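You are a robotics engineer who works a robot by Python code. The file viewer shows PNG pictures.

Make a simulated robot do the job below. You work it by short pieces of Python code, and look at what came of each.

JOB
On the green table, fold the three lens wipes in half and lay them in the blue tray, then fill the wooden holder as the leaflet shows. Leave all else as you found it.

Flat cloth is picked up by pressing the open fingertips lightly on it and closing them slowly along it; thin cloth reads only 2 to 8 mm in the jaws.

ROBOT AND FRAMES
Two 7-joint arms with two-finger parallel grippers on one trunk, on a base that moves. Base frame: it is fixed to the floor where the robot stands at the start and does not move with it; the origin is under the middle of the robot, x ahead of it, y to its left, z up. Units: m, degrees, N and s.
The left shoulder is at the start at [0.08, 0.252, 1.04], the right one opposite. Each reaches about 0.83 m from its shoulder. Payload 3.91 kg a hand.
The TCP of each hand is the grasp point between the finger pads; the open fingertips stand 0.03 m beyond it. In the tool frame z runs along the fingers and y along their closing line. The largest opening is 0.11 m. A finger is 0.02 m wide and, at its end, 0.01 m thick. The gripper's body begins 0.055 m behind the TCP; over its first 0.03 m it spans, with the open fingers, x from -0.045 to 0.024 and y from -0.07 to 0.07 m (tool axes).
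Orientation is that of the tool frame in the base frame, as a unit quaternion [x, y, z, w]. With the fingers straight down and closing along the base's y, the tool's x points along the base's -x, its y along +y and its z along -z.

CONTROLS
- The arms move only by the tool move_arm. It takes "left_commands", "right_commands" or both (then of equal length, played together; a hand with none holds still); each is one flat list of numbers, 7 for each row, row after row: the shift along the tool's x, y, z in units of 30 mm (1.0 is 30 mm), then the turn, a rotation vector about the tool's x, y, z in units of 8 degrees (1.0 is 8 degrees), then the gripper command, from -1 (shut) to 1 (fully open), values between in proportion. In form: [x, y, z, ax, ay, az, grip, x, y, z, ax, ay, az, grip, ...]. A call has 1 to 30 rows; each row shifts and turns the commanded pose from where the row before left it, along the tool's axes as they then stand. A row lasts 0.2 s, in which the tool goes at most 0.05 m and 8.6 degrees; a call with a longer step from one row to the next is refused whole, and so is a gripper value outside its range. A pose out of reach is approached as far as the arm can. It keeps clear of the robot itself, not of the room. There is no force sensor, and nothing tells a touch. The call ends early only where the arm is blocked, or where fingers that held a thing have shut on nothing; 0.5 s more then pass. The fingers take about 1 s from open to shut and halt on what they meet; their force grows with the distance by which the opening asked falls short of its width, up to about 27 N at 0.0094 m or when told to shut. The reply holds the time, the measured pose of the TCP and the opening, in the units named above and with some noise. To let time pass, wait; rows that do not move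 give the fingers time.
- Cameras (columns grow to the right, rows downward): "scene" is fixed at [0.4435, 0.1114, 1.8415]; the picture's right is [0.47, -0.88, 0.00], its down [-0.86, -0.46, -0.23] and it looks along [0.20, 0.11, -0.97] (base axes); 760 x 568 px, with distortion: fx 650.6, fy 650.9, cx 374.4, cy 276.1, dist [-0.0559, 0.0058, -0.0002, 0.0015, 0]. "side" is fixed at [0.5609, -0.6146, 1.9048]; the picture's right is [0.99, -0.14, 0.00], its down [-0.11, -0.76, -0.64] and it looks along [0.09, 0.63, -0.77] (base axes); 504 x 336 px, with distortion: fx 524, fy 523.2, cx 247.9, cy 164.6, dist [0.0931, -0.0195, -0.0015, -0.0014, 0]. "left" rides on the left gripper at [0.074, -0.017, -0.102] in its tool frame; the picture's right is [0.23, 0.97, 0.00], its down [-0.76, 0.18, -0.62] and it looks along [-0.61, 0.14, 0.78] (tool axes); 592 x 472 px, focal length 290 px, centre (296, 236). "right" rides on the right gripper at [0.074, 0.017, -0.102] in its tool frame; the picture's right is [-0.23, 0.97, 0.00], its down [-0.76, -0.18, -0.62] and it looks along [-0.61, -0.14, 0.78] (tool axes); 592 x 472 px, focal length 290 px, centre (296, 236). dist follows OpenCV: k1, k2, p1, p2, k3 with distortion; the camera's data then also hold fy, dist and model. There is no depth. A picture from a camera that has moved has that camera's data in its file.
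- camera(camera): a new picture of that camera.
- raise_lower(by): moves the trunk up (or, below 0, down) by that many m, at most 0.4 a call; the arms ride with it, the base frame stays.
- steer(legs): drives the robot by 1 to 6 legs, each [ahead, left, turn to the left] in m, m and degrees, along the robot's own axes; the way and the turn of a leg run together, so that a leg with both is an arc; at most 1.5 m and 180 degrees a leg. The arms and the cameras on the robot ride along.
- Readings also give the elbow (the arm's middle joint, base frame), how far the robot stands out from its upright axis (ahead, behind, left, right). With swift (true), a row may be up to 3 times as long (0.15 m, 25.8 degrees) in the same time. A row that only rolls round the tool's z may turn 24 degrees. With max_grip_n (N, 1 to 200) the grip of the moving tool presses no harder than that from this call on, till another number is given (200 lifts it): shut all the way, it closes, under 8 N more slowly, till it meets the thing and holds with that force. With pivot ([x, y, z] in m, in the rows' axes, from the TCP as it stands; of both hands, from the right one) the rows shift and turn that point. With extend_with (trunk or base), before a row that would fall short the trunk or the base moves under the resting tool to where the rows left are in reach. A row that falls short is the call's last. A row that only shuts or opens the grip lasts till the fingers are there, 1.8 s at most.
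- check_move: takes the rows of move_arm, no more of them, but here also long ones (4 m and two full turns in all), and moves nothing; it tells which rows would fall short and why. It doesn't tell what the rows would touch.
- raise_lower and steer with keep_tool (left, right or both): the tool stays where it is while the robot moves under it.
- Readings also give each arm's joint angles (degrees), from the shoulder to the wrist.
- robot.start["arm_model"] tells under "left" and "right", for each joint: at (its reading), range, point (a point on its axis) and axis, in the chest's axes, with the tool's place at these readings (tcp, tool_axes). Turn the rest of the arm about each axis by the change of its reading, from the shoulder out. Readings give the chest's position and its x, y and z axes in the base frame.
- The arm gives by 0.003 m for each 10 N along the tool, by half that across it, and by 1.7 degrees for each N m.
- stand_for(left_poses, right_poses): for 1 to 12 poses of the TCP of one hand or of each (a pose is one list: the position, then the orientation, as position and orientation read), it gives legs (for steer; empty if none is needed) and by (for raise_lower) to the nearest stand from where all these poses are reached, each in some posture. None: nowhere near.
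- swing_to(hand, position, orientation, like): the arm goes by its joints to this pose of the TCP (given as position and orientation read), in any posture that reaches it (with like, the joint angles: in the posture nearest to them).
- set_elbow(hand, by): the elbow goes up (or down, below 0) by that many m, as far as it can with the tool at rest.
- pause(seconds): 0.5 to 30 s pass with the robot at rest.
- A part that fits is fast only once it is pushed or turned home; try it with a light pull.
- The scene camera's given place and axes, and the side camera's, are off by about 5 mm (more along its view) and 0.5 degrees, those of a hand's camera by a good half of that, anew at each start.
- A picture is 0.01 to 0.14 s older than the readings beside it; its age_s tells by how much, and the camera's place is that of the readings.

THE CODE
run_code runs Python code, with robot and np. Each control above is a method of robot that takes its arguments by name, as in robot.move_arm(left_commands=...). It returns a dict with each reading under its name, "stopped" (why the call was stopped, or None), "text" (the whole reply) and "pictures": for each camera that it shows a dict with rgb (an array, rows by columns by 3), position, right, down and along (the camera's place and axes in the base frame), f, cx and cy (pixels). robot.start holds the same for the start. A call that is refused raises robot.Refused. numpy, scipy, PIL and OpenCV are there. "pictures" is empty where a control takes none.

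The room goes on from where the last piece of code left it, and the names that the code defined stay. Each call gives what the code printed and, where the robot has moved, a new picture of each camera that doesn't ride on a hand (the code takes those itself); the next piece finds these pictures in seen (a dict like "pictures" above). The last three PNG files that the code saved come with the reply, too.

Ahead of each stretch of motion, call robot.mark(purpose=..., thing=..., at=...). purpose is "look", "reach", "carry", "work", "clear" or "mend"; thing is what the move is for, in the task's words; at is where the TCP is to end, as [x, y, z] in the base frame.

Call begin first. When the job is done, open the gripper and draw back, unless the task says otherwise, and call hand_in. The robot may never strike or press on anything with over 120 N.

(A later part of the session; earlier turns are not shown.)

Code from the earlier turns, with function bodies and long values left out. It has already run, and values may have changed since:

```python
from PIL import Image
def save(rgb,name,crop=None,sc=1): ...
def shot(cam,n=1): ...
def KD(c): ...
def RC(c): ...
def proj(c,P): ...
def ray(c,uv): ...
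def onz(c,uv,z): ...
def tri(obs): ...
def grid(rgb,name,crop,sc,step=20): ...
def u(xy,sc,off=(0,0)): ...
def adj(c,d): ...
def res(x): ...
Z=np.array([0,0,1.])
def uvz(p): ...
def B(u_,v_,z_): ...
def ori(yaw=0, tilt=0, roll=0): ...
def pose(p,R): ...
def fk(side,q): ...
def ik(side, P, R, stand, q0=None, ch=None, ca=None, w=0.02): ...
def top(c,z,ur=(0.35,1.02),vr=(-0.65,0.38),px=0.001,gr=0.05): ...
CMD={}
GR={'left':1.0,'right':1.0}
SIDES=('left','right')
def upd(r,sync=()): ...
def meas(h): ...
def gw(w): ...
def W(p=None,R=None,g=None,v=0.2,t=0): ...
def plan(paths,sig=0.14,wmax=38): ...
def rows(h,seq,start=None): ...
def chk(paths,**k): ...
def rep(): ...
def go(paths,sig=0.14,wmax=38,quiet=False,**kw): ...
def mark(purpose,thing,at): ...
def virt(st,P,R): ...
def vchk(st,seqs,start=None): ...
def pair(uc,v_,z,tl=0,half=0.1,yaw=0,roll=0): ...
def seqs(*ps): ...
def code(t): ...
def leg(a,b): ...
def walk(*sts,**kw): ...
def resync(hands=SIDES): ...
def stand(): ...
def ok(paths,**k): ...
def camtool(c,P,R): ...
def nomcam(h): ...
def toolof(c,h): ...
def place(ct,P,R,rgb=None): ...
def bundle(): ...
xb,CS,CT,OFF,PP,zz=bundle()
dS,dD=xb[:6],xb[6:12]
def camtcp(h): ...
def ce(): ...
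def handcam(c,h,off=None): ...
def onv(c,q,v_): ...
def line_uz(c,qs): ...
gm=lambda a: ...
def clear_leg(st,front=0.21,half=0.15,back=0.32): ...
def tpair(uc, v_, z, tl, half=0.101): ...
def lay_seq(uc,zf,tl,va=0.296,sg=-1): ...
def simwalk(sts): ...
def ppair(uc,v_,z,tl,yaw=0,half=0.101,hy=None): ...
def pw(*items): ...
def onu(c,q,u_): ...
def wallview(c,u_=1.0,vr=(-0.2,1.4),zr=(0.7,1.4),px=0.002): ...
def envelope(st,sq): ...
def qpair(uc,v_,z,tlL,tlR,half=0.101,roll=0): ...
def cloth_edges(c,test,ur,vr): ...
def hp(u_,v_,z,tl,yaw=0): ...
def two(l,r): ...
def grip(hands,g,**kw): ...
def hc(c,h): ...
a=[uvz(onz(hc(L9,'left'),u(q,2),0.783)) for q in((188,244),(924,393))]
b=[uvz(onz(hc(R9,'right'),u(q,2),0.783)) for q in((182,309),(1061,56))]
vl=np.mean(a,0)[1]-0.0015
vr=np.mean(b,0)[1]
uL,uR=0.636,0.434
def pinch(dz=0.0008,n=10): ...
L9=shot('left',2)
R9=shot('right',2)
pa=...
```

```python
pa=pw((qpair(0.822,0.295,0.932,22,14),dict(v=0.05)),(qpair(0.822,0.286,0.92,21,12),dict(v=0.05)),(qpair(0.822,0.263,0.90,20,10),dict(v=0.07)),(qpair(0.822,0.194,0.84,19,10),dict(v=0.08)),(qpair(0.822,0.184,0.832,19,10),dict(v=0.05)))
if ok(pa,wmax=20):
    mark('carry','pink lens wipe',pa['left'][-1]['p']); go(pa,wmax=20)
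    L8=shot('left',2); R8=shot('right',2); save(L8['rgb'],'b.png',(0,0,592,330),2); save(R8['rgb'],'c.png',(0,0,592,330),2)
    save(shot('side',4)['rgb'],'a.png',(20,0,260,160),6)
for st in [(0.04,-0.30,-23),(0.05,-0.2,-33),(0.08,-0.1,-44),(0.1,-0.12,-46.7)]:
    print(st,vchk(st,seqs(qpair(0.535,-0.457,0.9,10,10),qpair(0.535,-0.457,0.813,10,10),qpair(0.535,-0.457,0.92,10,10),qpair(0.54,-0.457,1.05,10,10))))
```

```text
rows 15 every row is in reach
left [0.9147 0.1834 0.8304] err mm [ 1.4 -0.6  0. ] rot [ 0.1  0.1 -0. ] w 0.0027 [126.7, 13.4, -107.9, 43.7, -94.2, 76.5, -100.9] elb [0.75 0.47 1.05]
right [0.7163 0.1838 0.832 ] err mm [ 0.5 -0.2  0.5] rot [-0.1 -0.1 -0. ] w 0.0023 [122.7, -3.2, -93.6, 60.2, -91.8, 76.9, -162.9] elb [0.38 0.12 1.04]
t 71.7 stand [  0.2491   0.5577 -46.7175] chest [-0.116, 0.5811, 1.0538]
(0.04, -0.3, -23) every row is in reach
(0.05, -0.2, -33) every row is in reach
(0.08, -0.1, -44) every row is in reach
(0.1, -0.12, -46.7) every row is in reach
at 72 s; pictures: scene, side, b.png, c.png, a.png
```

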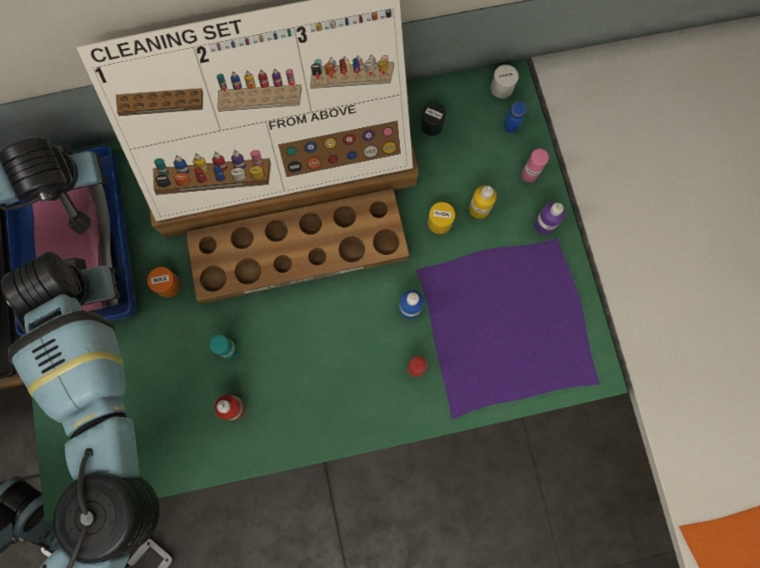

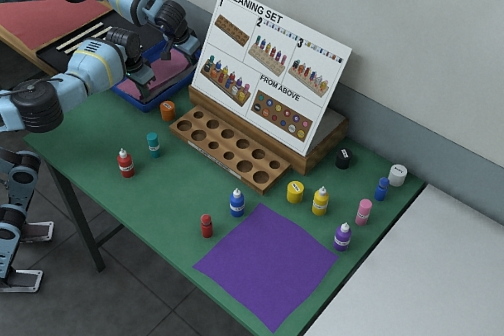

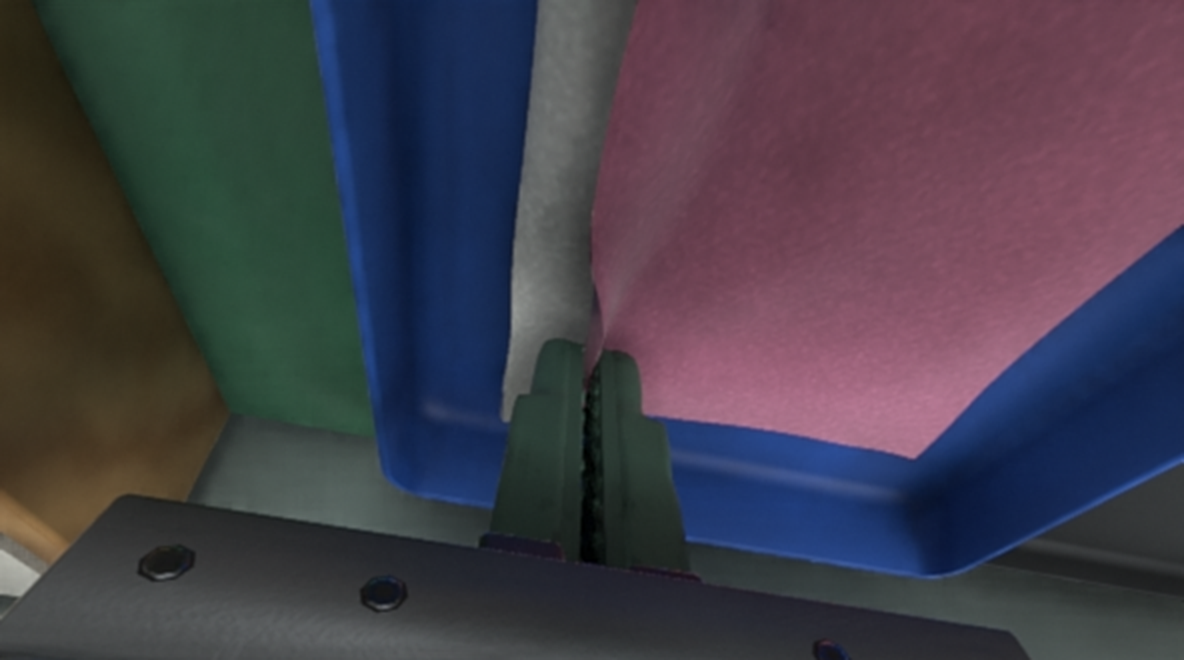

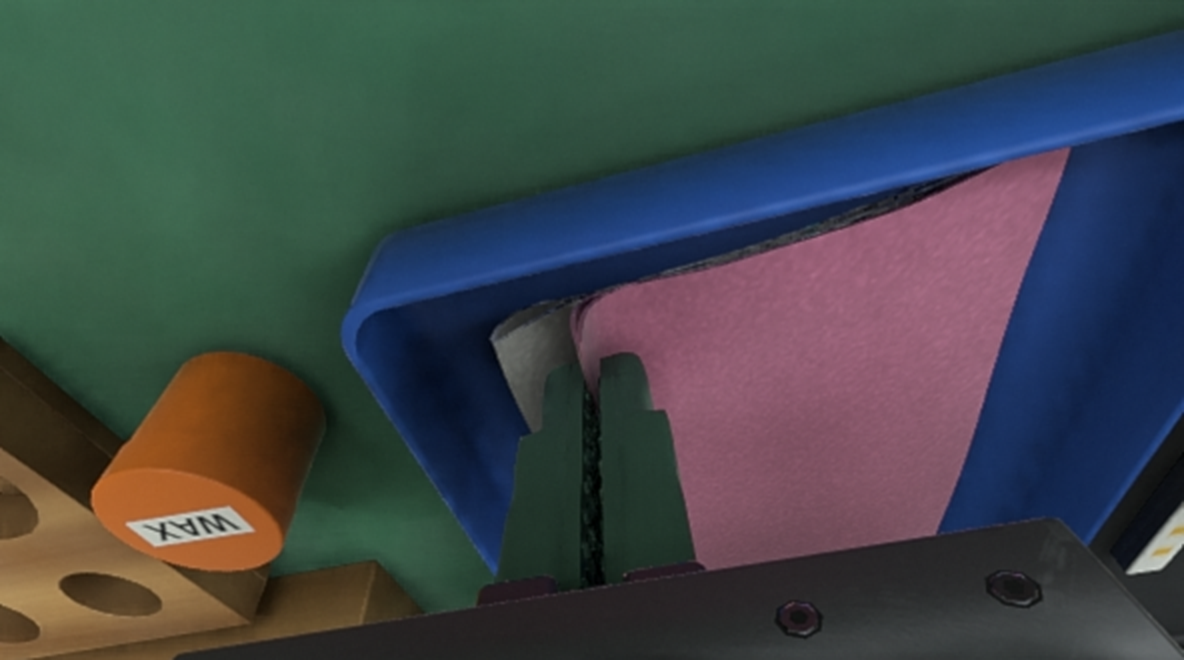

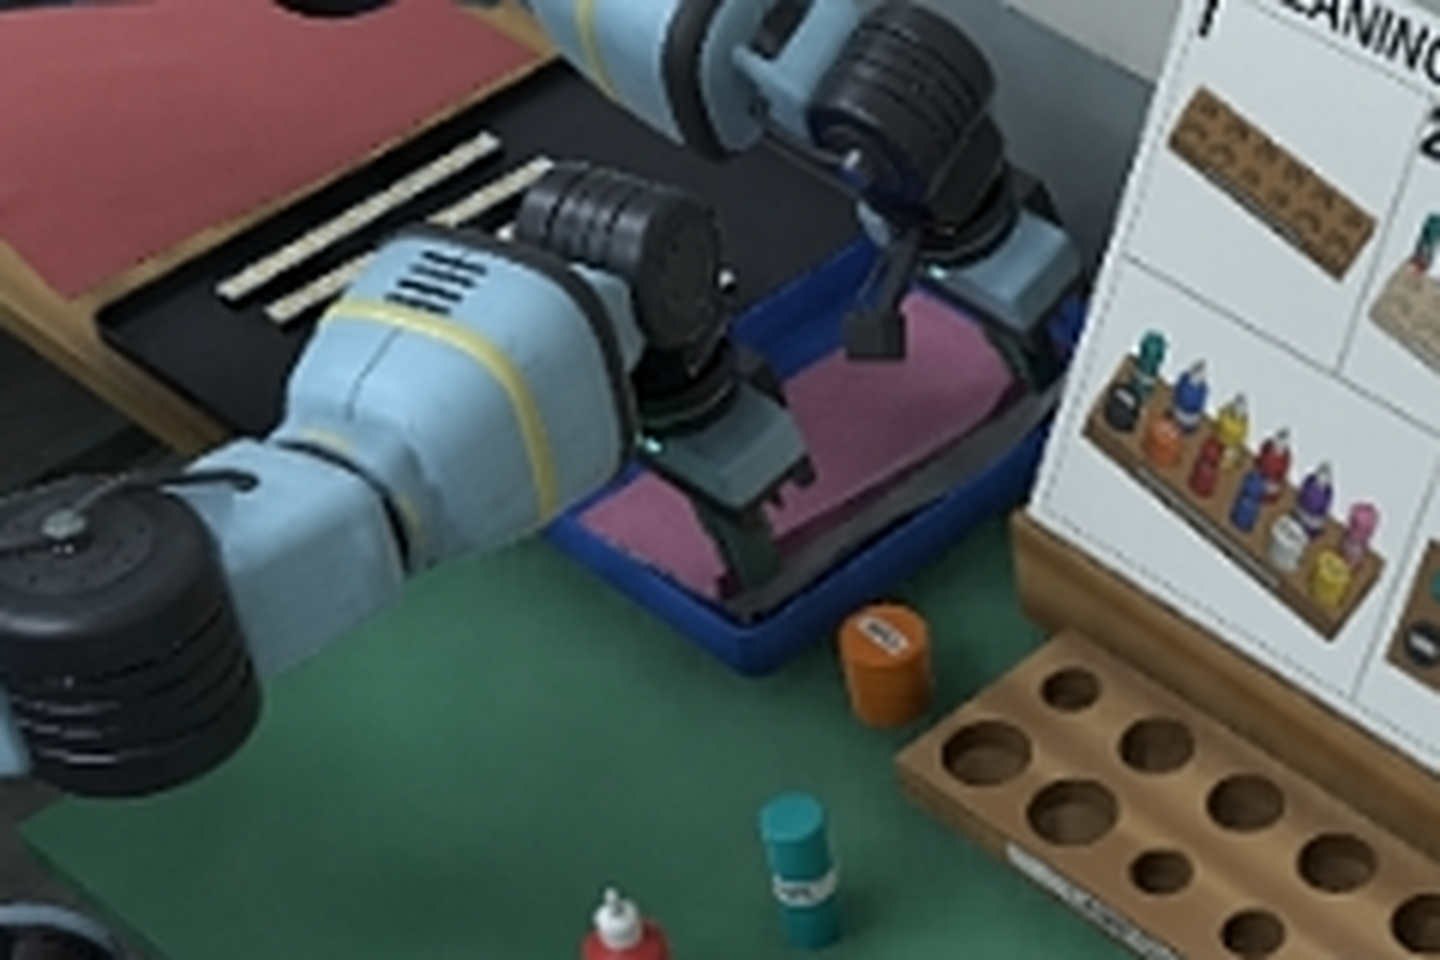

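```python
PURST=(0.09,-0.10,-46.7)
mark('clear','pink lens wipe',B(0.78,0.2,0.95))
grip(SIDES,gw(0.026))
pa=pw((qpair(0.819,0.184,0.885,19,10),dict(v=0.1)),(qpair(0.694,0.2,0.955,10,10),dict(g=gw(0.055))))
go(pa)
S9=shot('scene',4); Image.fromarray(np.hstack([top(c,0.795,ur=(0.63,1.02),vr=(0.08,0.37),px=0.0005) for c in (adj(S9,dS),adj(shot('side',4),dD))])).save('a.png')
simwalk([(0.09,0.42,-46.7),PURST])
```

```text
grip [0.0255, 0.0262] t 72.2 None
left [0.7906 0.1998 0.9549] err mm [ 0.8 -0.2  0.4] rot [ 0.1 -0.1  0. ] w 0.0551 [140.8, 19.5, -102.4, 70.3, -82.5, 90.7, -84.5] elb [0.76 0.51 1.13]
right [0.5887 0.1995 0.9547] err mm [ 0.9 -0.5  0.2] rot [-0.1  0.1 -0. ] w 0.0547 [135.3, 17.1, -87.5, 97.5, -83.6, 86.3, -145.6] elb [0.29 0.05 1.11]
t 74.5 stand [  0.2492   0.5576 -46.7232] chest [-0.116, 0.5812, 1.0543]
[  0.22   0.53 -46.72] rect 0.073 circ 0.283 [array([0.76, 0.17]), array([0.56, 0.17])]
[  0.19   0.5  -46.71] rect 0.075 circ 0.287 [array([0.73, 0.15]), array([0.52, 0.14])]
[  0.15   0.48 -46.71] rect 0.076 circ 0.298 [array([0.69, 0.12]), array([0.49, 0.12])]
[  0.12   0.45 -46.7 ] rect 0.078 circ 0.313 [array([0.66, 0.09]), array([0.46, 0.09])]
[  0.09   0.42 -46.7 ] rect 0.081 circ 0.334 [array([0.63, 0.06]), array([0.43, 0.06])]
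[  0.09   0.32 -46.7 ] rect 0.067 circ 0.319 [array([ 0.63, -0.04]), array([ 0.43, -0.04])]
[  0.09   0.21 -46.7 ] rect 0.127 circ 0.326 [array([ 0.63, -0.15]), array([ 0.43, -0.15])]
[  0.09   0.11 -46.7 ] rect 0.199 circ 0.361 [array([ 0.63, -0.25]), array([ 0.43, -0.25])]
[  0.09   0.   -46.7 ] rect 0.270 circ 0.421 [array([ 0.63, -0.35]), array([ 0.43, -0.35])]
[  0.09  -0.1  -46.7 ] rect 0.341 circ 0.495 [array([ 0.63, -0.46]), array([ 0.43, -0.46])]
at 74 s; pictures: scene, side, a.png
```

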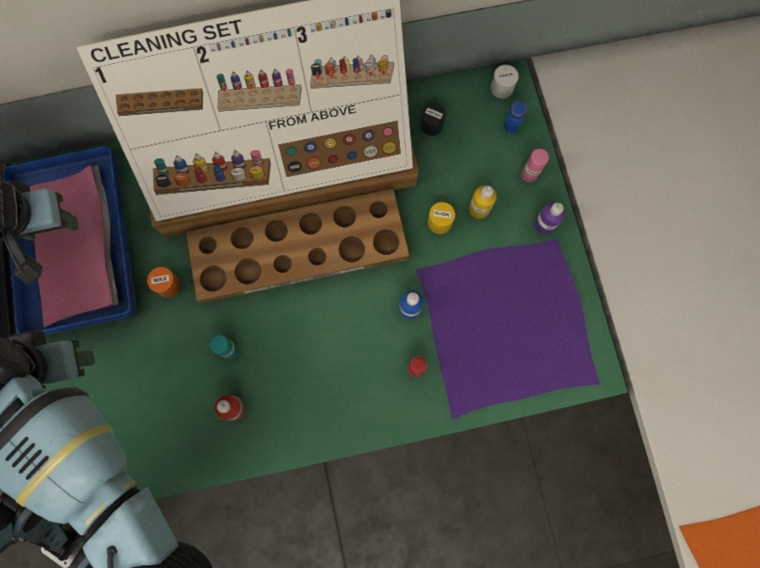

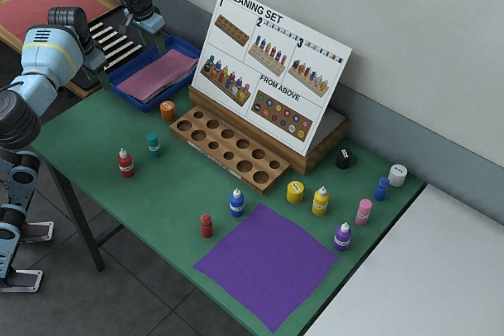

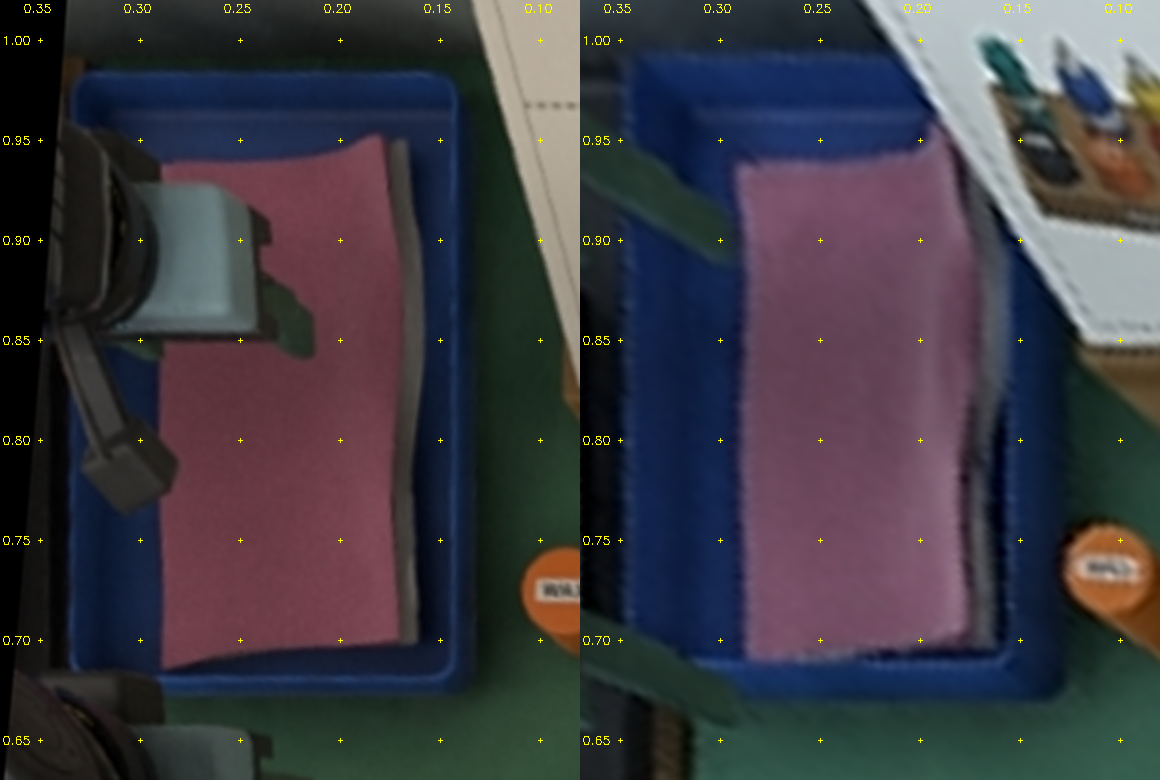

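```python
mark('reach','purple lens wipe',B(0.631,-0.457,0.815))
r=walk((0.08,0.42,-46.7),(0.09,-0.10,-46.7))
assert not r['stopped']
L10=shot('left',3); R10=shot('right',3)
pa=pw((qpair(0.535,-0.457,0.865,10,10),dict(v=0.12,g=gw(0.055))))
if ok(pa):
    go(pa)
    L9=shot('left',2); R9=shot('right',2); save(L9['rgb'],'b.png',(0,0,592,330),2); save(R9['rgb'],'c.png',(0,0,592,330),2)
```

```text
legs [[-0.016 -0.218  0.023]
 [ 0.385 -0.349  0.   ]] None
left [ 0.6317 -0.461   0.9548] err mm [0. 0. 0.] rot [0. 0. 0.] w 0.0551 [140.8, 19.6, -102.4, 70.3, -82.4, 90.7, -84.6] elb [ 0.6  -0.15  1.13]
right [ 0.4294 -0.461   0.9553] err mm [0. 0. 0.] rot [0. 0. 0.] w 0.0547 [135.2, 17.1, -87.4, 97.5, -83.6, 86.4, -145.7] elb [ 0.13 -0.61  1.11]
t 80.3 stand [  0.0858  -0.0981 -46.7232] chest [0.1936, -0.0241, 1.0543]
rows 7 every row is in reach
left [ 0.6302 -0.458   0.8641] err mm [-0.6 -1.  -0.4] rot [-0.1  0.  -0.2] w 0.0551 [133.2, 21.2, -105.0, 74.8, -88.0, 83.0, -80.6] elb [ 0.61 -0.15  1.09]
right [ 0.4285 -0.4583  0.8642] err mm [-0.3 -1.3 -0.3] rot [-0.1  0.2 -0. ] w 0.0547 [127.1, 17.3, -93.0, 100.6, -92.9, 79.7, -143.0] elb [ 0.13 -0.62  1.06]
t 82.7 stand [  0.0859  -0.0985 -46.7289] chest [0.1945, -0.0249, 1.0542]
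at 83 s; pictures: scene, side, b.png, c.png
```

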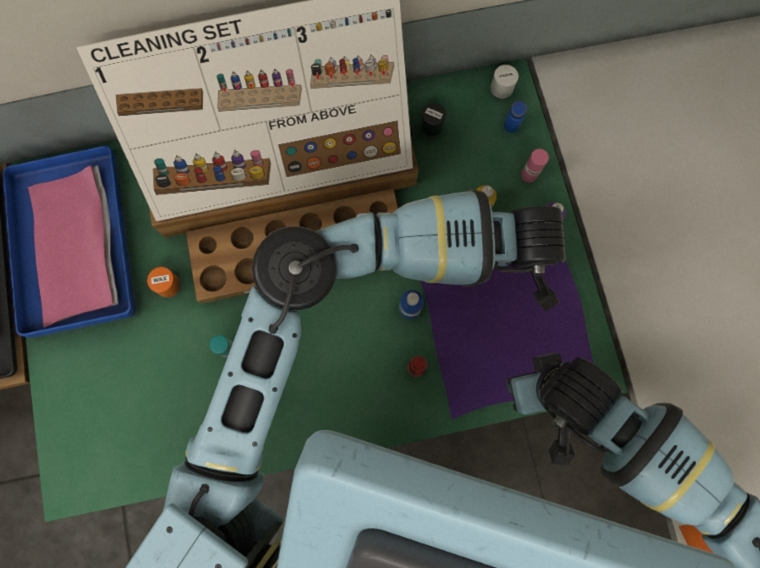

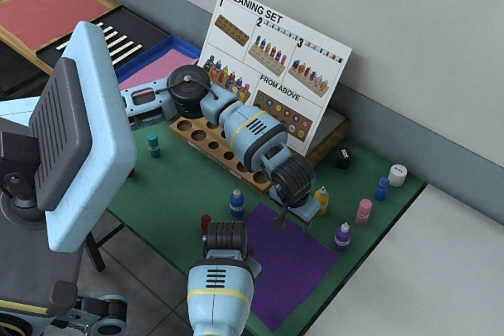

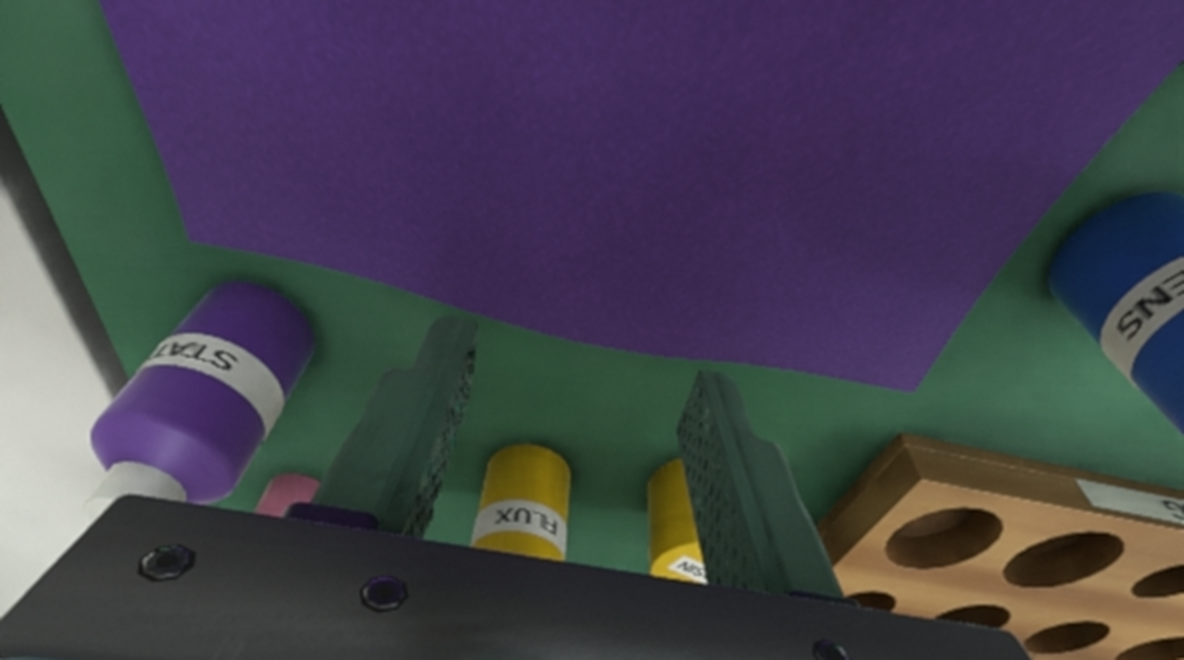

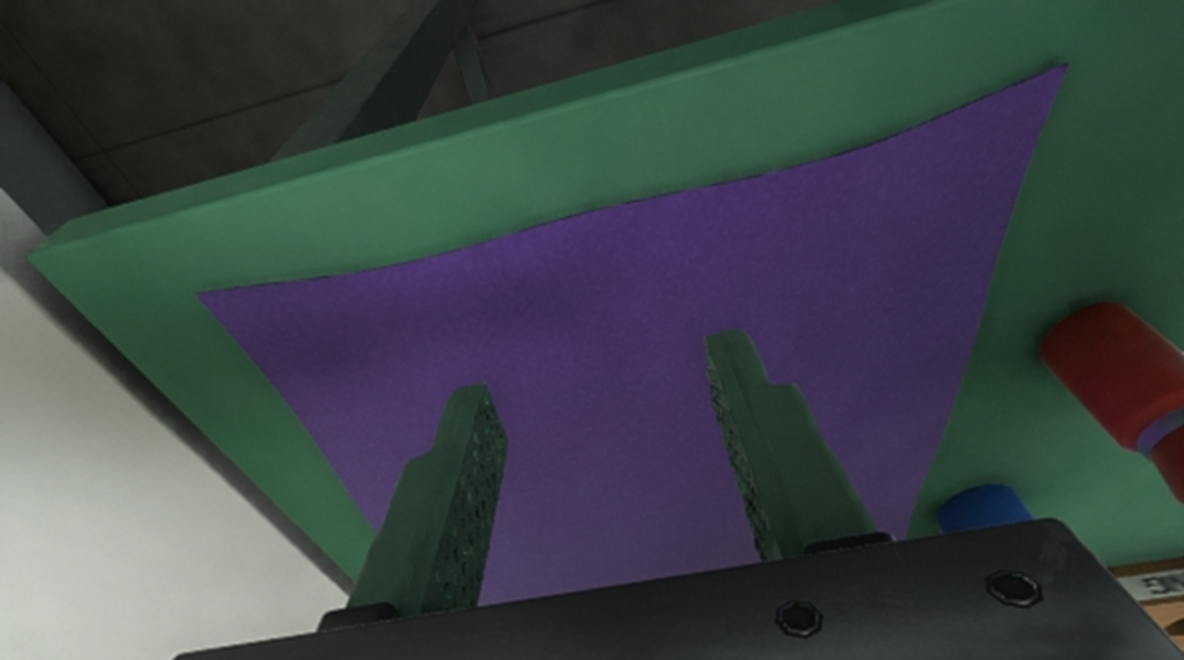

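```python
a=[uvz(onz(hc(L9,'left'),u(q,2),0.783)) for q in((189,239),(915,390))]; b=[uvz(onz(hc(R9,'right'),u(q,2),0.783)) for q in((197,294),(1068,63))]
print(a,np.mean(a,0),b,np.mean(b,0))
vl=np.mean(a,0)[1]-0.001; vr=np.mean(b,0)[1]; print(vl,vr)
assert abs(vl+0.457)<0.008 and abs(vr+0.457)<0.008
mark('reach','purple lens wipe',hp(uL,vl,0.814,10)[0])
go(pw((two(hp(uL,vl,0.826,10),hp(uR,vr,0.825,10)),dict(v=0.1)),(two(hp(uL,vl,0.8135,10),hp(uR,vr,0.8128,10)),dict(v=0.03))))
dev=[meas(h)[0][2]-CMD[h][0][2] for h in SIDES]; print(dev)
if min(dev)>0.0014:
    mark('work','purple lens wipe',CMD['left'][0]); pinch(dz=0.0003,n=6)
L9=shot('left',2); R9=shot('right',2); save(L9['rgb'],'b.png',(0,0,592,330),2); save(R9['rgb'],'c.png',(0,0,592,330),2)
```

```text
[array([ 0.6534, -0.582 ,  0.783 ]), array([ 0.6509, -0.3326,  0.783 ])] [ 0.6521 -0.4573  0.783 ] [array([ 0.4047, -0.5792,  0.783 ]), array([ 0.4025, -0.3302,  0.783 ])] [ 0.4036 -0.4547  0.783 ]
-0.4582795346390941 -0.45467872688018485
left [ 0.6298 -0.4591  0.8156] err mm [-1.  -0.9  2.6] rot [-0.2 -0.1 -0.2] w 0.0551 [128.7, 20.6, -106.5, 73.9, -91.2, 78.9, -79.7] elb [ 0.61 -0.16  1.07]
right [ 0.4286 -0.4559  0.8155] err mm [-0.2 -1.3  3.2] rot [-0.1  0.  -0. ] w 0.0547 [123.4, 16.8, -97.0, 100.3, -97.6, 75.3, -141.9] elb [ 0.13 -0.61  1.04]
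t 84.4 stand [  0.0859  -0.0985 -46.7289] chest [0.1931, -0.025, 1.0542]
[np.float64(0.0025557674096338134), np.float64(0.0031557674096338584)]
None
left [ 0.6296 -0.4595  0.8156] err mm [-1.2 -1.2  2.9] rot [-0.4 -0.1 -0.3] w 0.0027 [128.6, 20.6, -106.4, 74.0, -91.3, 78.7, -79.7] elb [ 0.61 -0.16  1.06]
right [ 0.4289 -0.4542  0.8156] err mm [0.1 0.5 3.6] rot [-0.1 -0.2  0.1] w 0.0027 [123.3, 16.7, -97.0, 100.5, -97.7, 75.2, -141.7] elb [ 0.14 -0.61  1.04]
t 91.8 stand [  0.0859  -0.0985 -46.7289] chest [0.1931, -0.025, 1.0541]
at 92 s; pictures: scene, side, b.png, c.png
```

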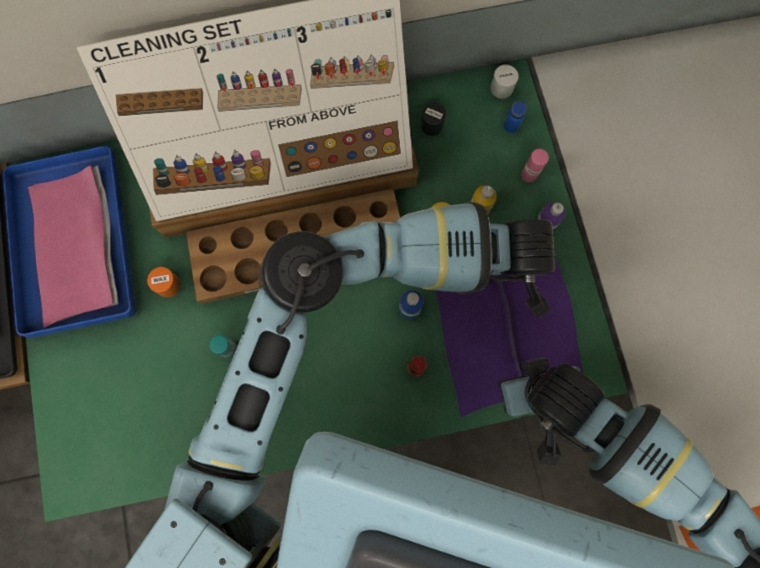

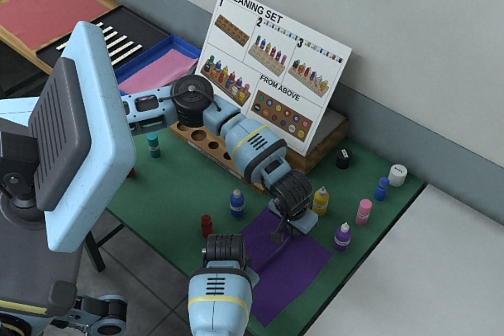

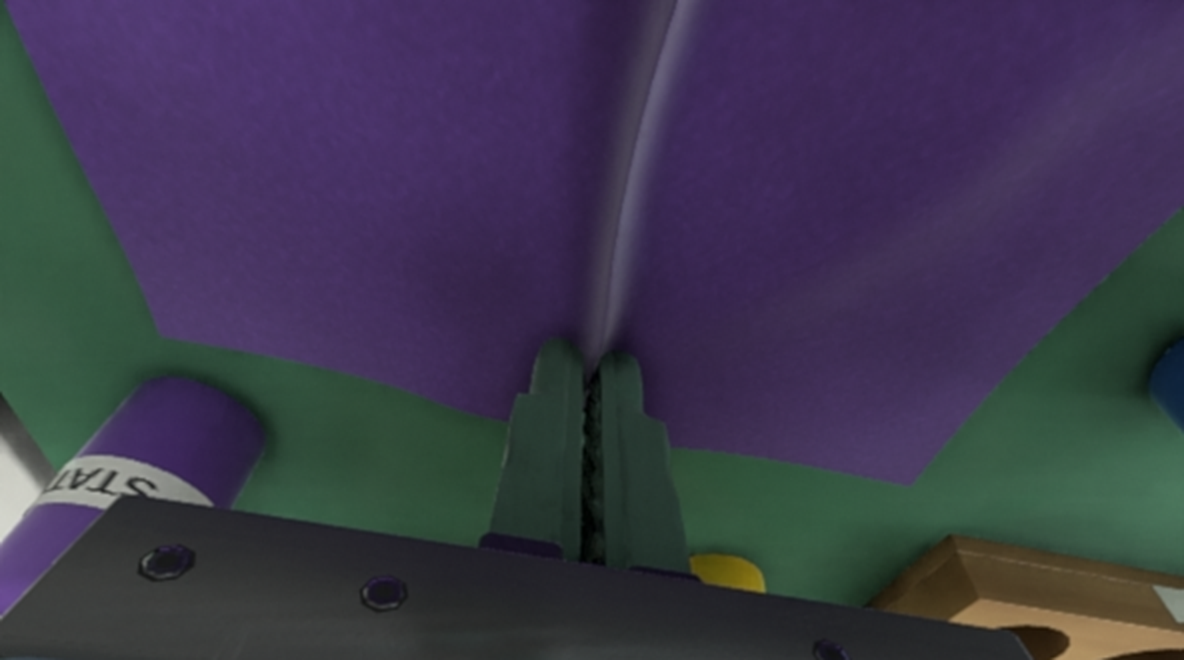

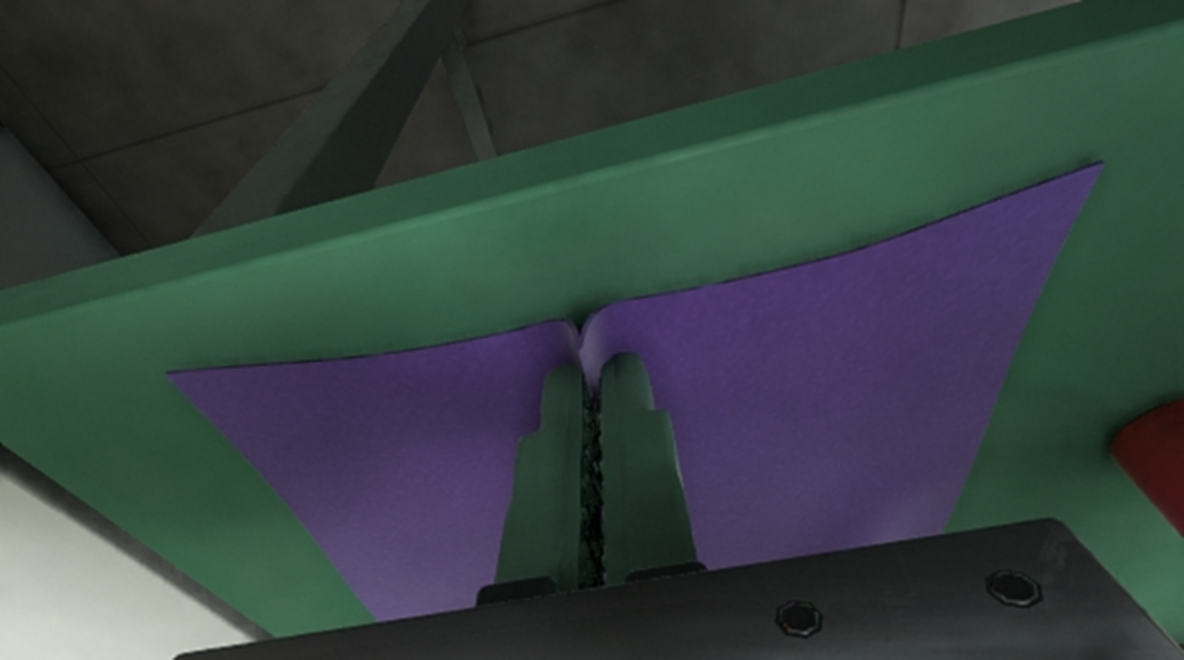

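```python
pa=pw((two(hp(uL,vl,0.90,10),hp(uR,vr,0.899,10)),dict(v=0.12)),(qpair(0.545,-0.45,1.057,10,10),dict(v=0.15)))
if ok(pa):
    mark('work','purple lens wipe',pa['left'][-1]['p']); go(pa)
    L8=shot('left',2); R8=shot('right',2); save(L8['rgb'],'b.png',(0,0,592,330),2); save(R8['rgb'],'c.png',(0,0,592,330),2)
    simwalk([(0.08,0.42,-46.7),(0.249,0.558,-46.7)])
```

```text
rows 12 every row is in reach
left [ 0.6393 -0.4508  1.0567] err mm [-1.5 -0.8  0.2] rot [-0.1 -0.2 -0.2] w 0.0027 [148.8, 18.0, -99.2, 62.4, -78.4, 100.1, -90.9] elb [ 0.58 -0.15  1.18]
right [ 0.4387 -0.4506  1.0565] err mm [-0.1 -0.6 -0. ] rot [-0.2  0.   0.1] w 0.0027 [143.6, 12.4, -80.9, 87.6, -75.8, 95.2, -148.6] elb [ 0.14 -0.58  1.16]
t 94.7 stand [  0.0859  -0.0985 -46.7289] chest [0.1942, -0.0249, 1.0537]
[  0.08   0.01 -46.72] rect 0.273 circ 0.424 [array([ 0.64, -0.35]), array([ 0.44, -0.35])]
[  0.08   0.11 -46.72] rect 0.203 circ 0.367 [array([ 0.64, -0.24]), array([ 0.44, -0.24])]
[  0.08   0.21 -46.71] rect 0.133 circ 0.333 [array([ 0.64, -0.14]), array([ 0.44, -0.14])]
[  0.08   0.32 -46.71] rect 0.076 circ 0.328 [array([ 0.64, -0.03]), array([ 0.43, -0.04])]
[  0.08   0.42 -46.7 ] rect 0.090 circ 0.343 [array([0.63, 0.07]), array([0.43, 0.07])]
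[  0.11   0.45 -46.7 ] rect 0.084 circ 0.321 [array([0.67, 0.1 ]), array([0.47, 0.1 ])]
[  0.15   0.48 -46.7 ] rect 0.081 circ 0.303 [array([0.7 , 0.12]), array([0.5 , 0.12])]
[  0.18   0.5  -46.7 ] rect 0.078 circ 0.291 [array([0.74, 0.15]), array([0.53, 0.15])]
[  0.22   0.53 -46.7 ] rect 0.075 circ 0.285 [array([0.77, 0.18]), array([0.57, 0.18])]
[  0.25   0.56 -46.7 ] rect 0.071 circ 0.285 [array([0.8 , 0.21]), array([0.6 , 0.21])]
at 95 s; pictures: scene, side, b.png, c.png
```

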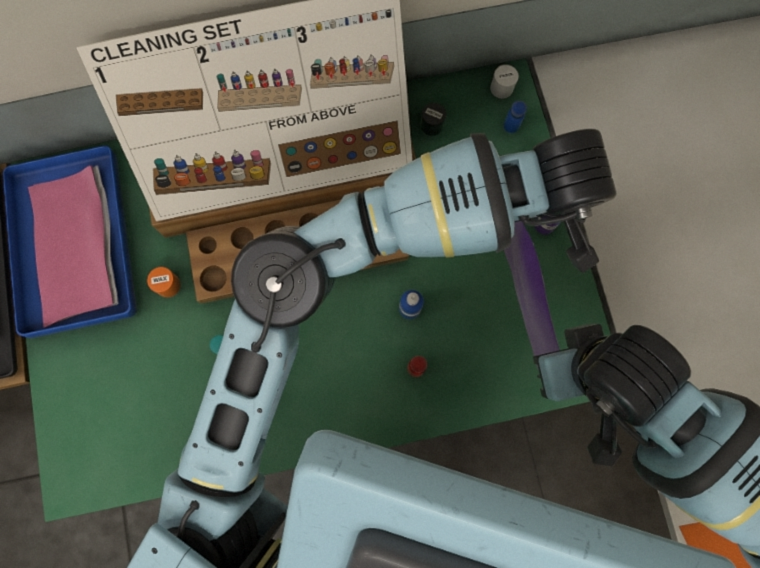

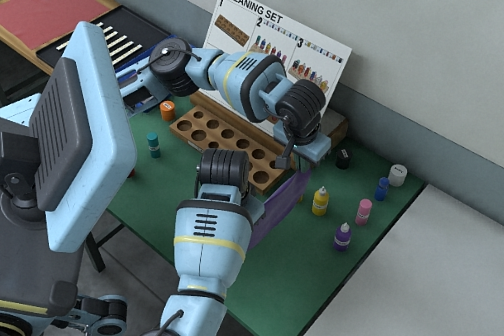

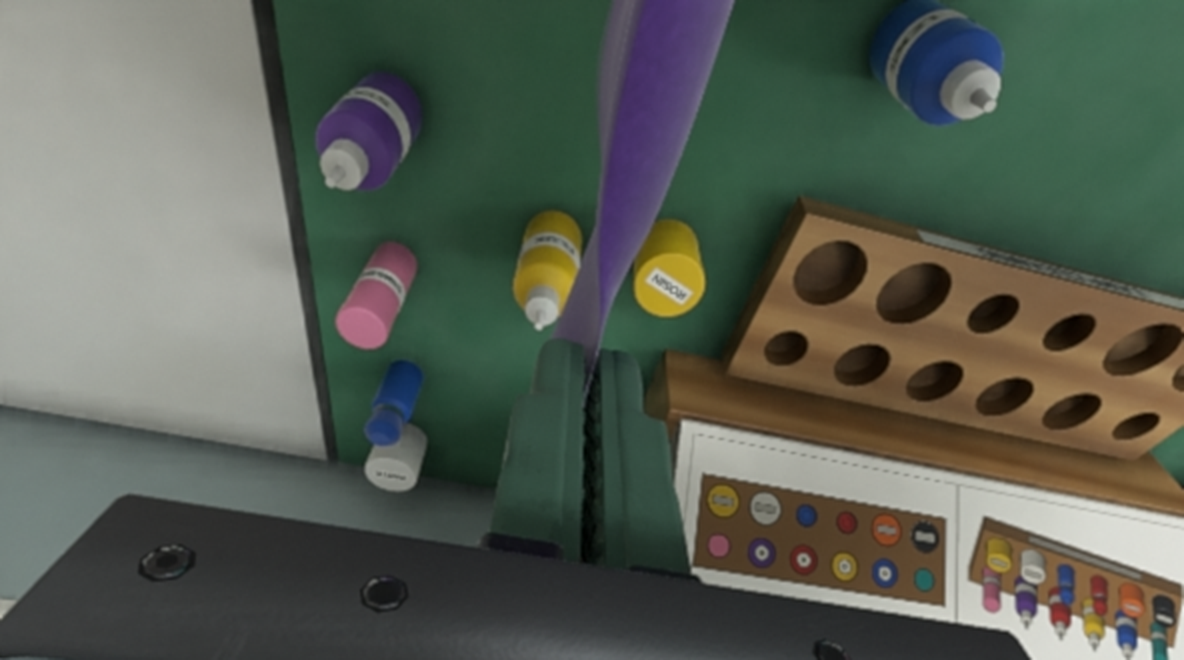

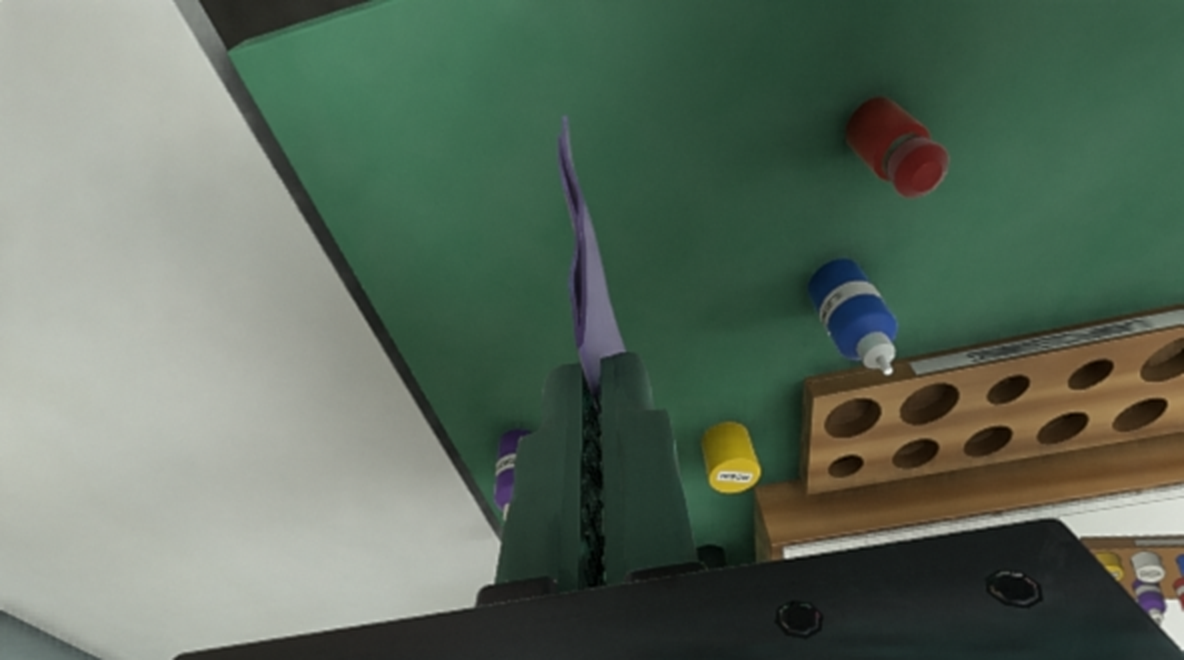

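```python
LP=shot('left',4); RP=shot('right',4)
mark('carry','purple lens wipe',B(0.912,0.295,0.955))
r=walk((0.08,0.42,-46.7),(0.249,0.558,-46.7))
assert not r['stopped']
pa=pw((qpair(0.80,0.285,1.0,21,14),dict(v=0.12)),(qpair(0.823,0.296,0.985,22,14),dict(v=0.1)),(qpair(0.823,0.297,0.953,22,14),dict(v=0.07)))
if ok(pa,wmax=20):
    go(pa,wmax=20)
    L8=shot('left',2); R8=shot('right',2); save(L8['rgb'],'b.png',(0,0,592,330),2); save(R8['rgb'],'c.png',(0,0,592,330),2)
    save(shot('side',4)['rgb'],'a.png',(20,0,260,160),6)
```

```text
legs [[-0.382  0.351  0.029]
 [ 0.015  0.218  0.   ]] stopped in leg 2: the robot was blocked (the scanner: something stands in the base's way); the commanded pose is now the measured one
left [0.7461 0.1502 1.0565] err mm [0. 0. 0.] rot [0. 0. 0.] w 0.0027 [148.7, 18.0, -99.2, 62.2, -78.5, 100.1, -91.0] elb [0.69 0.45 1.18]
right [0.5451 0.1496 1.0562] err mm [0. 0. 0.] rot [0. 0. 0.] w 0.0027 [143.5, 12.5, -81.0, 87.6, -75.8, 95.2, -148.7] elb [0.25 0.01 1.16]
t 104.6 stand [  0.1916   0.4986 -46.5966] chest [-0.116, 0.4992, 1.0538]
Traceback (most recent call last):
  File "code46", line 5, in <module>
    assert not r['stopped']
           ^^^^^^^^^^^^^^^^
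AssertionError
at 105 s; pictures: scene, side
```

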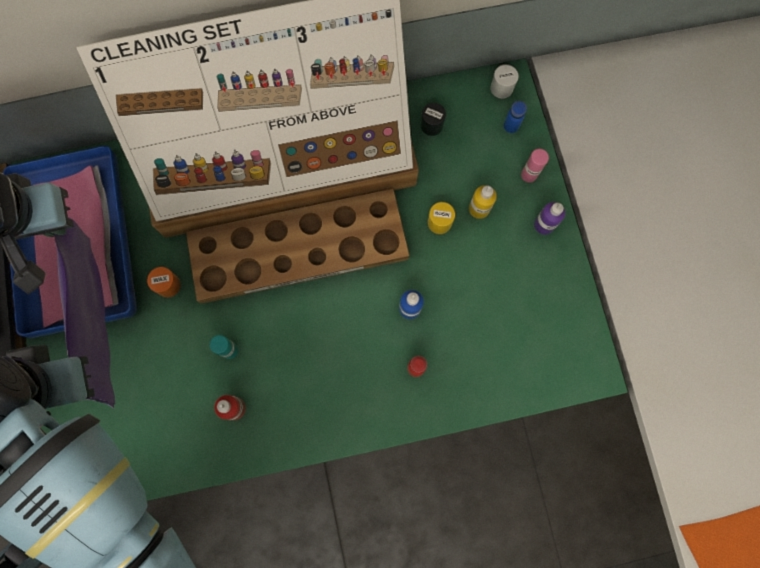

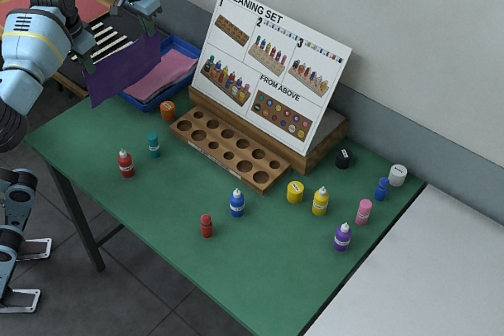

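```python
def lay3(tR,tL=22): return [qpair(0.823,0.296,0.985,tL,tR),qpair(0.823,0.298,0.94,tL,tR),qpair(0.823,0.27,0.908,tL,tR-2),qpair(0.823,0.19,0.84,tL-1,tR-4),qpair(0.82,0.19,0.89,tL-1,tR-4)]
print(clear_leg(stand()))
for st in [(0.24,0.575,-47),(0.25,0.585,-48),(0.26,0.595,-49),(0.27,0.60,-50),(0.25,0.595,-50)]:
    for tR in (14,18):
        print(st,round(clear_leg(np.array(st)),3),tR,code(vchk(st,seqs(*lay3(tR)))),np.round(envelope(st,lay3(tR)),3))
```

```text
0.06764904606740466
(0.24, 0.575, -47) 0.09 14  .  [ 0.79   0.845 41.721]
(0.24, 0.575, -47) 0.09 18  .  [ 0.79   0.845 41.721]
(0.25, 0.585, -48) 0.092 14  .  [ 0.801  0.845 43.188]
(0.25, 0.585, -48) 0.092 18  .  [ 0.801  0.845 43.188]
(0.26, 0.595, -49) 0.094 14  .  [ 0.811  0.845 44.415]
(0.26, 0.595, -49) 0.094 18  .  [ 0.811  0.845 44.415]
(0.27, 0.6, -50) 0.092 14  .  [ 0.823  0.845 47.856]
(0.27, 0.6, -50) 0.092 18  .  [ 0.823  0.845 47.856]
(0.25, 0.595, -50) 0.101 14  .  [ 0.804  0.845 43.713]
(0.25, 0.595, -50) 0.101 18  .  [ 0.804  0.845 43.713]
at 105 s; pictures: scene, side
```

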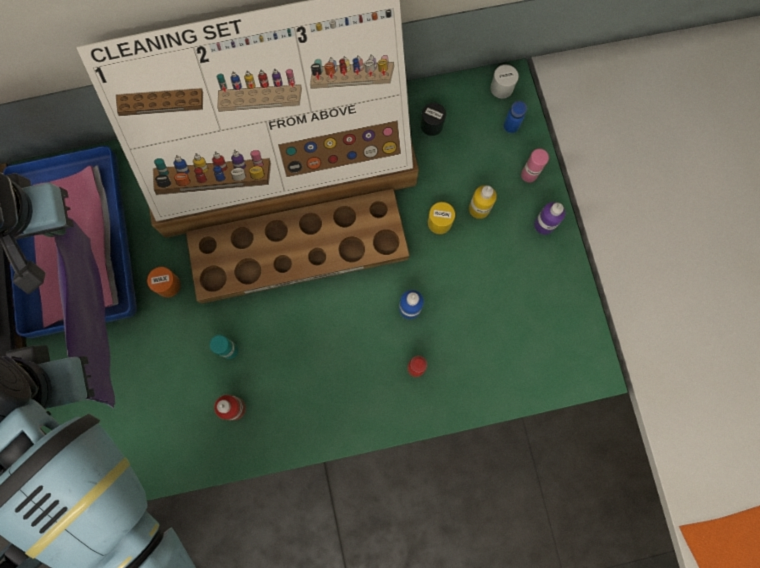

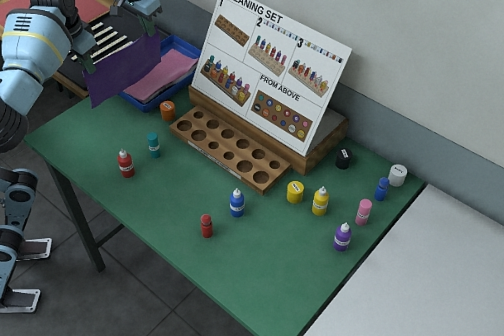

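```python
mark('carry','purple lens wipe',B(0.912,0.297,0.955))
r=walk((0.243,0.585,-48))
assert not r['stopped']
pa=pw((qpair(0.80,0.287,1.0,21,14),dict(v=0.12)),(qpair(0.823,0.296,0.985,22,14),dict(v=0.1)),(qpair(0.823,0.297,0.953,22,14),dict(v=0.07)))
if ok(pa,wmax=20):
    go(pa,wmax=20)
    L8=shot('left',2); R8=shot('right',2); save(L8['rgb'],'b.png',(0,0,592,330),2); save(R8['rgb'],'c.png',(0,0,592,330),2)
    save(shot('side',4)['rgb'],'a.png',(20,0,260,160),6)
```

```text
legs [[-0.029  0.096 -1.403]] None
left [0.7877 0.2228 1.0564] err mm [0. 0. 0.] rot [0. 0. 0.] w 0.0027 [148.7, 18.0, -99.2, 62.2, -78.5, 100.1, -91.0] elb [0.74 0.53 1.18]
right [0.5866 0.2272 1.0565] err mm [0. 0. 0.] rot [0. 0. 0.] w 0.0027 [143.5, 12.5, -81.0, 87.6, -75.8, 95.2, -148.7] elb [0.29 0.1  1.16]
t 106.5 stand [  0.2412   0.5867 -48.0038] chest [-0.1342, 0.5955, 1.054]
rows 12 every row is in reach
left [0.913  0.2972 0.9509] err mm [0.2 0.2 0.1] rot [-0.2  0.   0.1] w 0.0027 [143.1, 34.9, -108.4, 76.2, -94.8, 86.2, -92.3] elb [0.79 0.6  1.13]
right [0.7152 0.2969 0.9513] err mm [ 0.5 -0.1 -0.8] rot [-0.1  0.2 -0.2] w 0.0027 [134.2, -9.7, -87.6, 65.7, -87.1, 82.8, -151.7] elb [0.39 0.18 1.11]
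t 109.4 stand [  0.2414   0.5869 -48.0038] chest [-0.134, 0.5956, 1.0541]
at 110 s; pictures: scene, side, b.png, c.png, a.png
```

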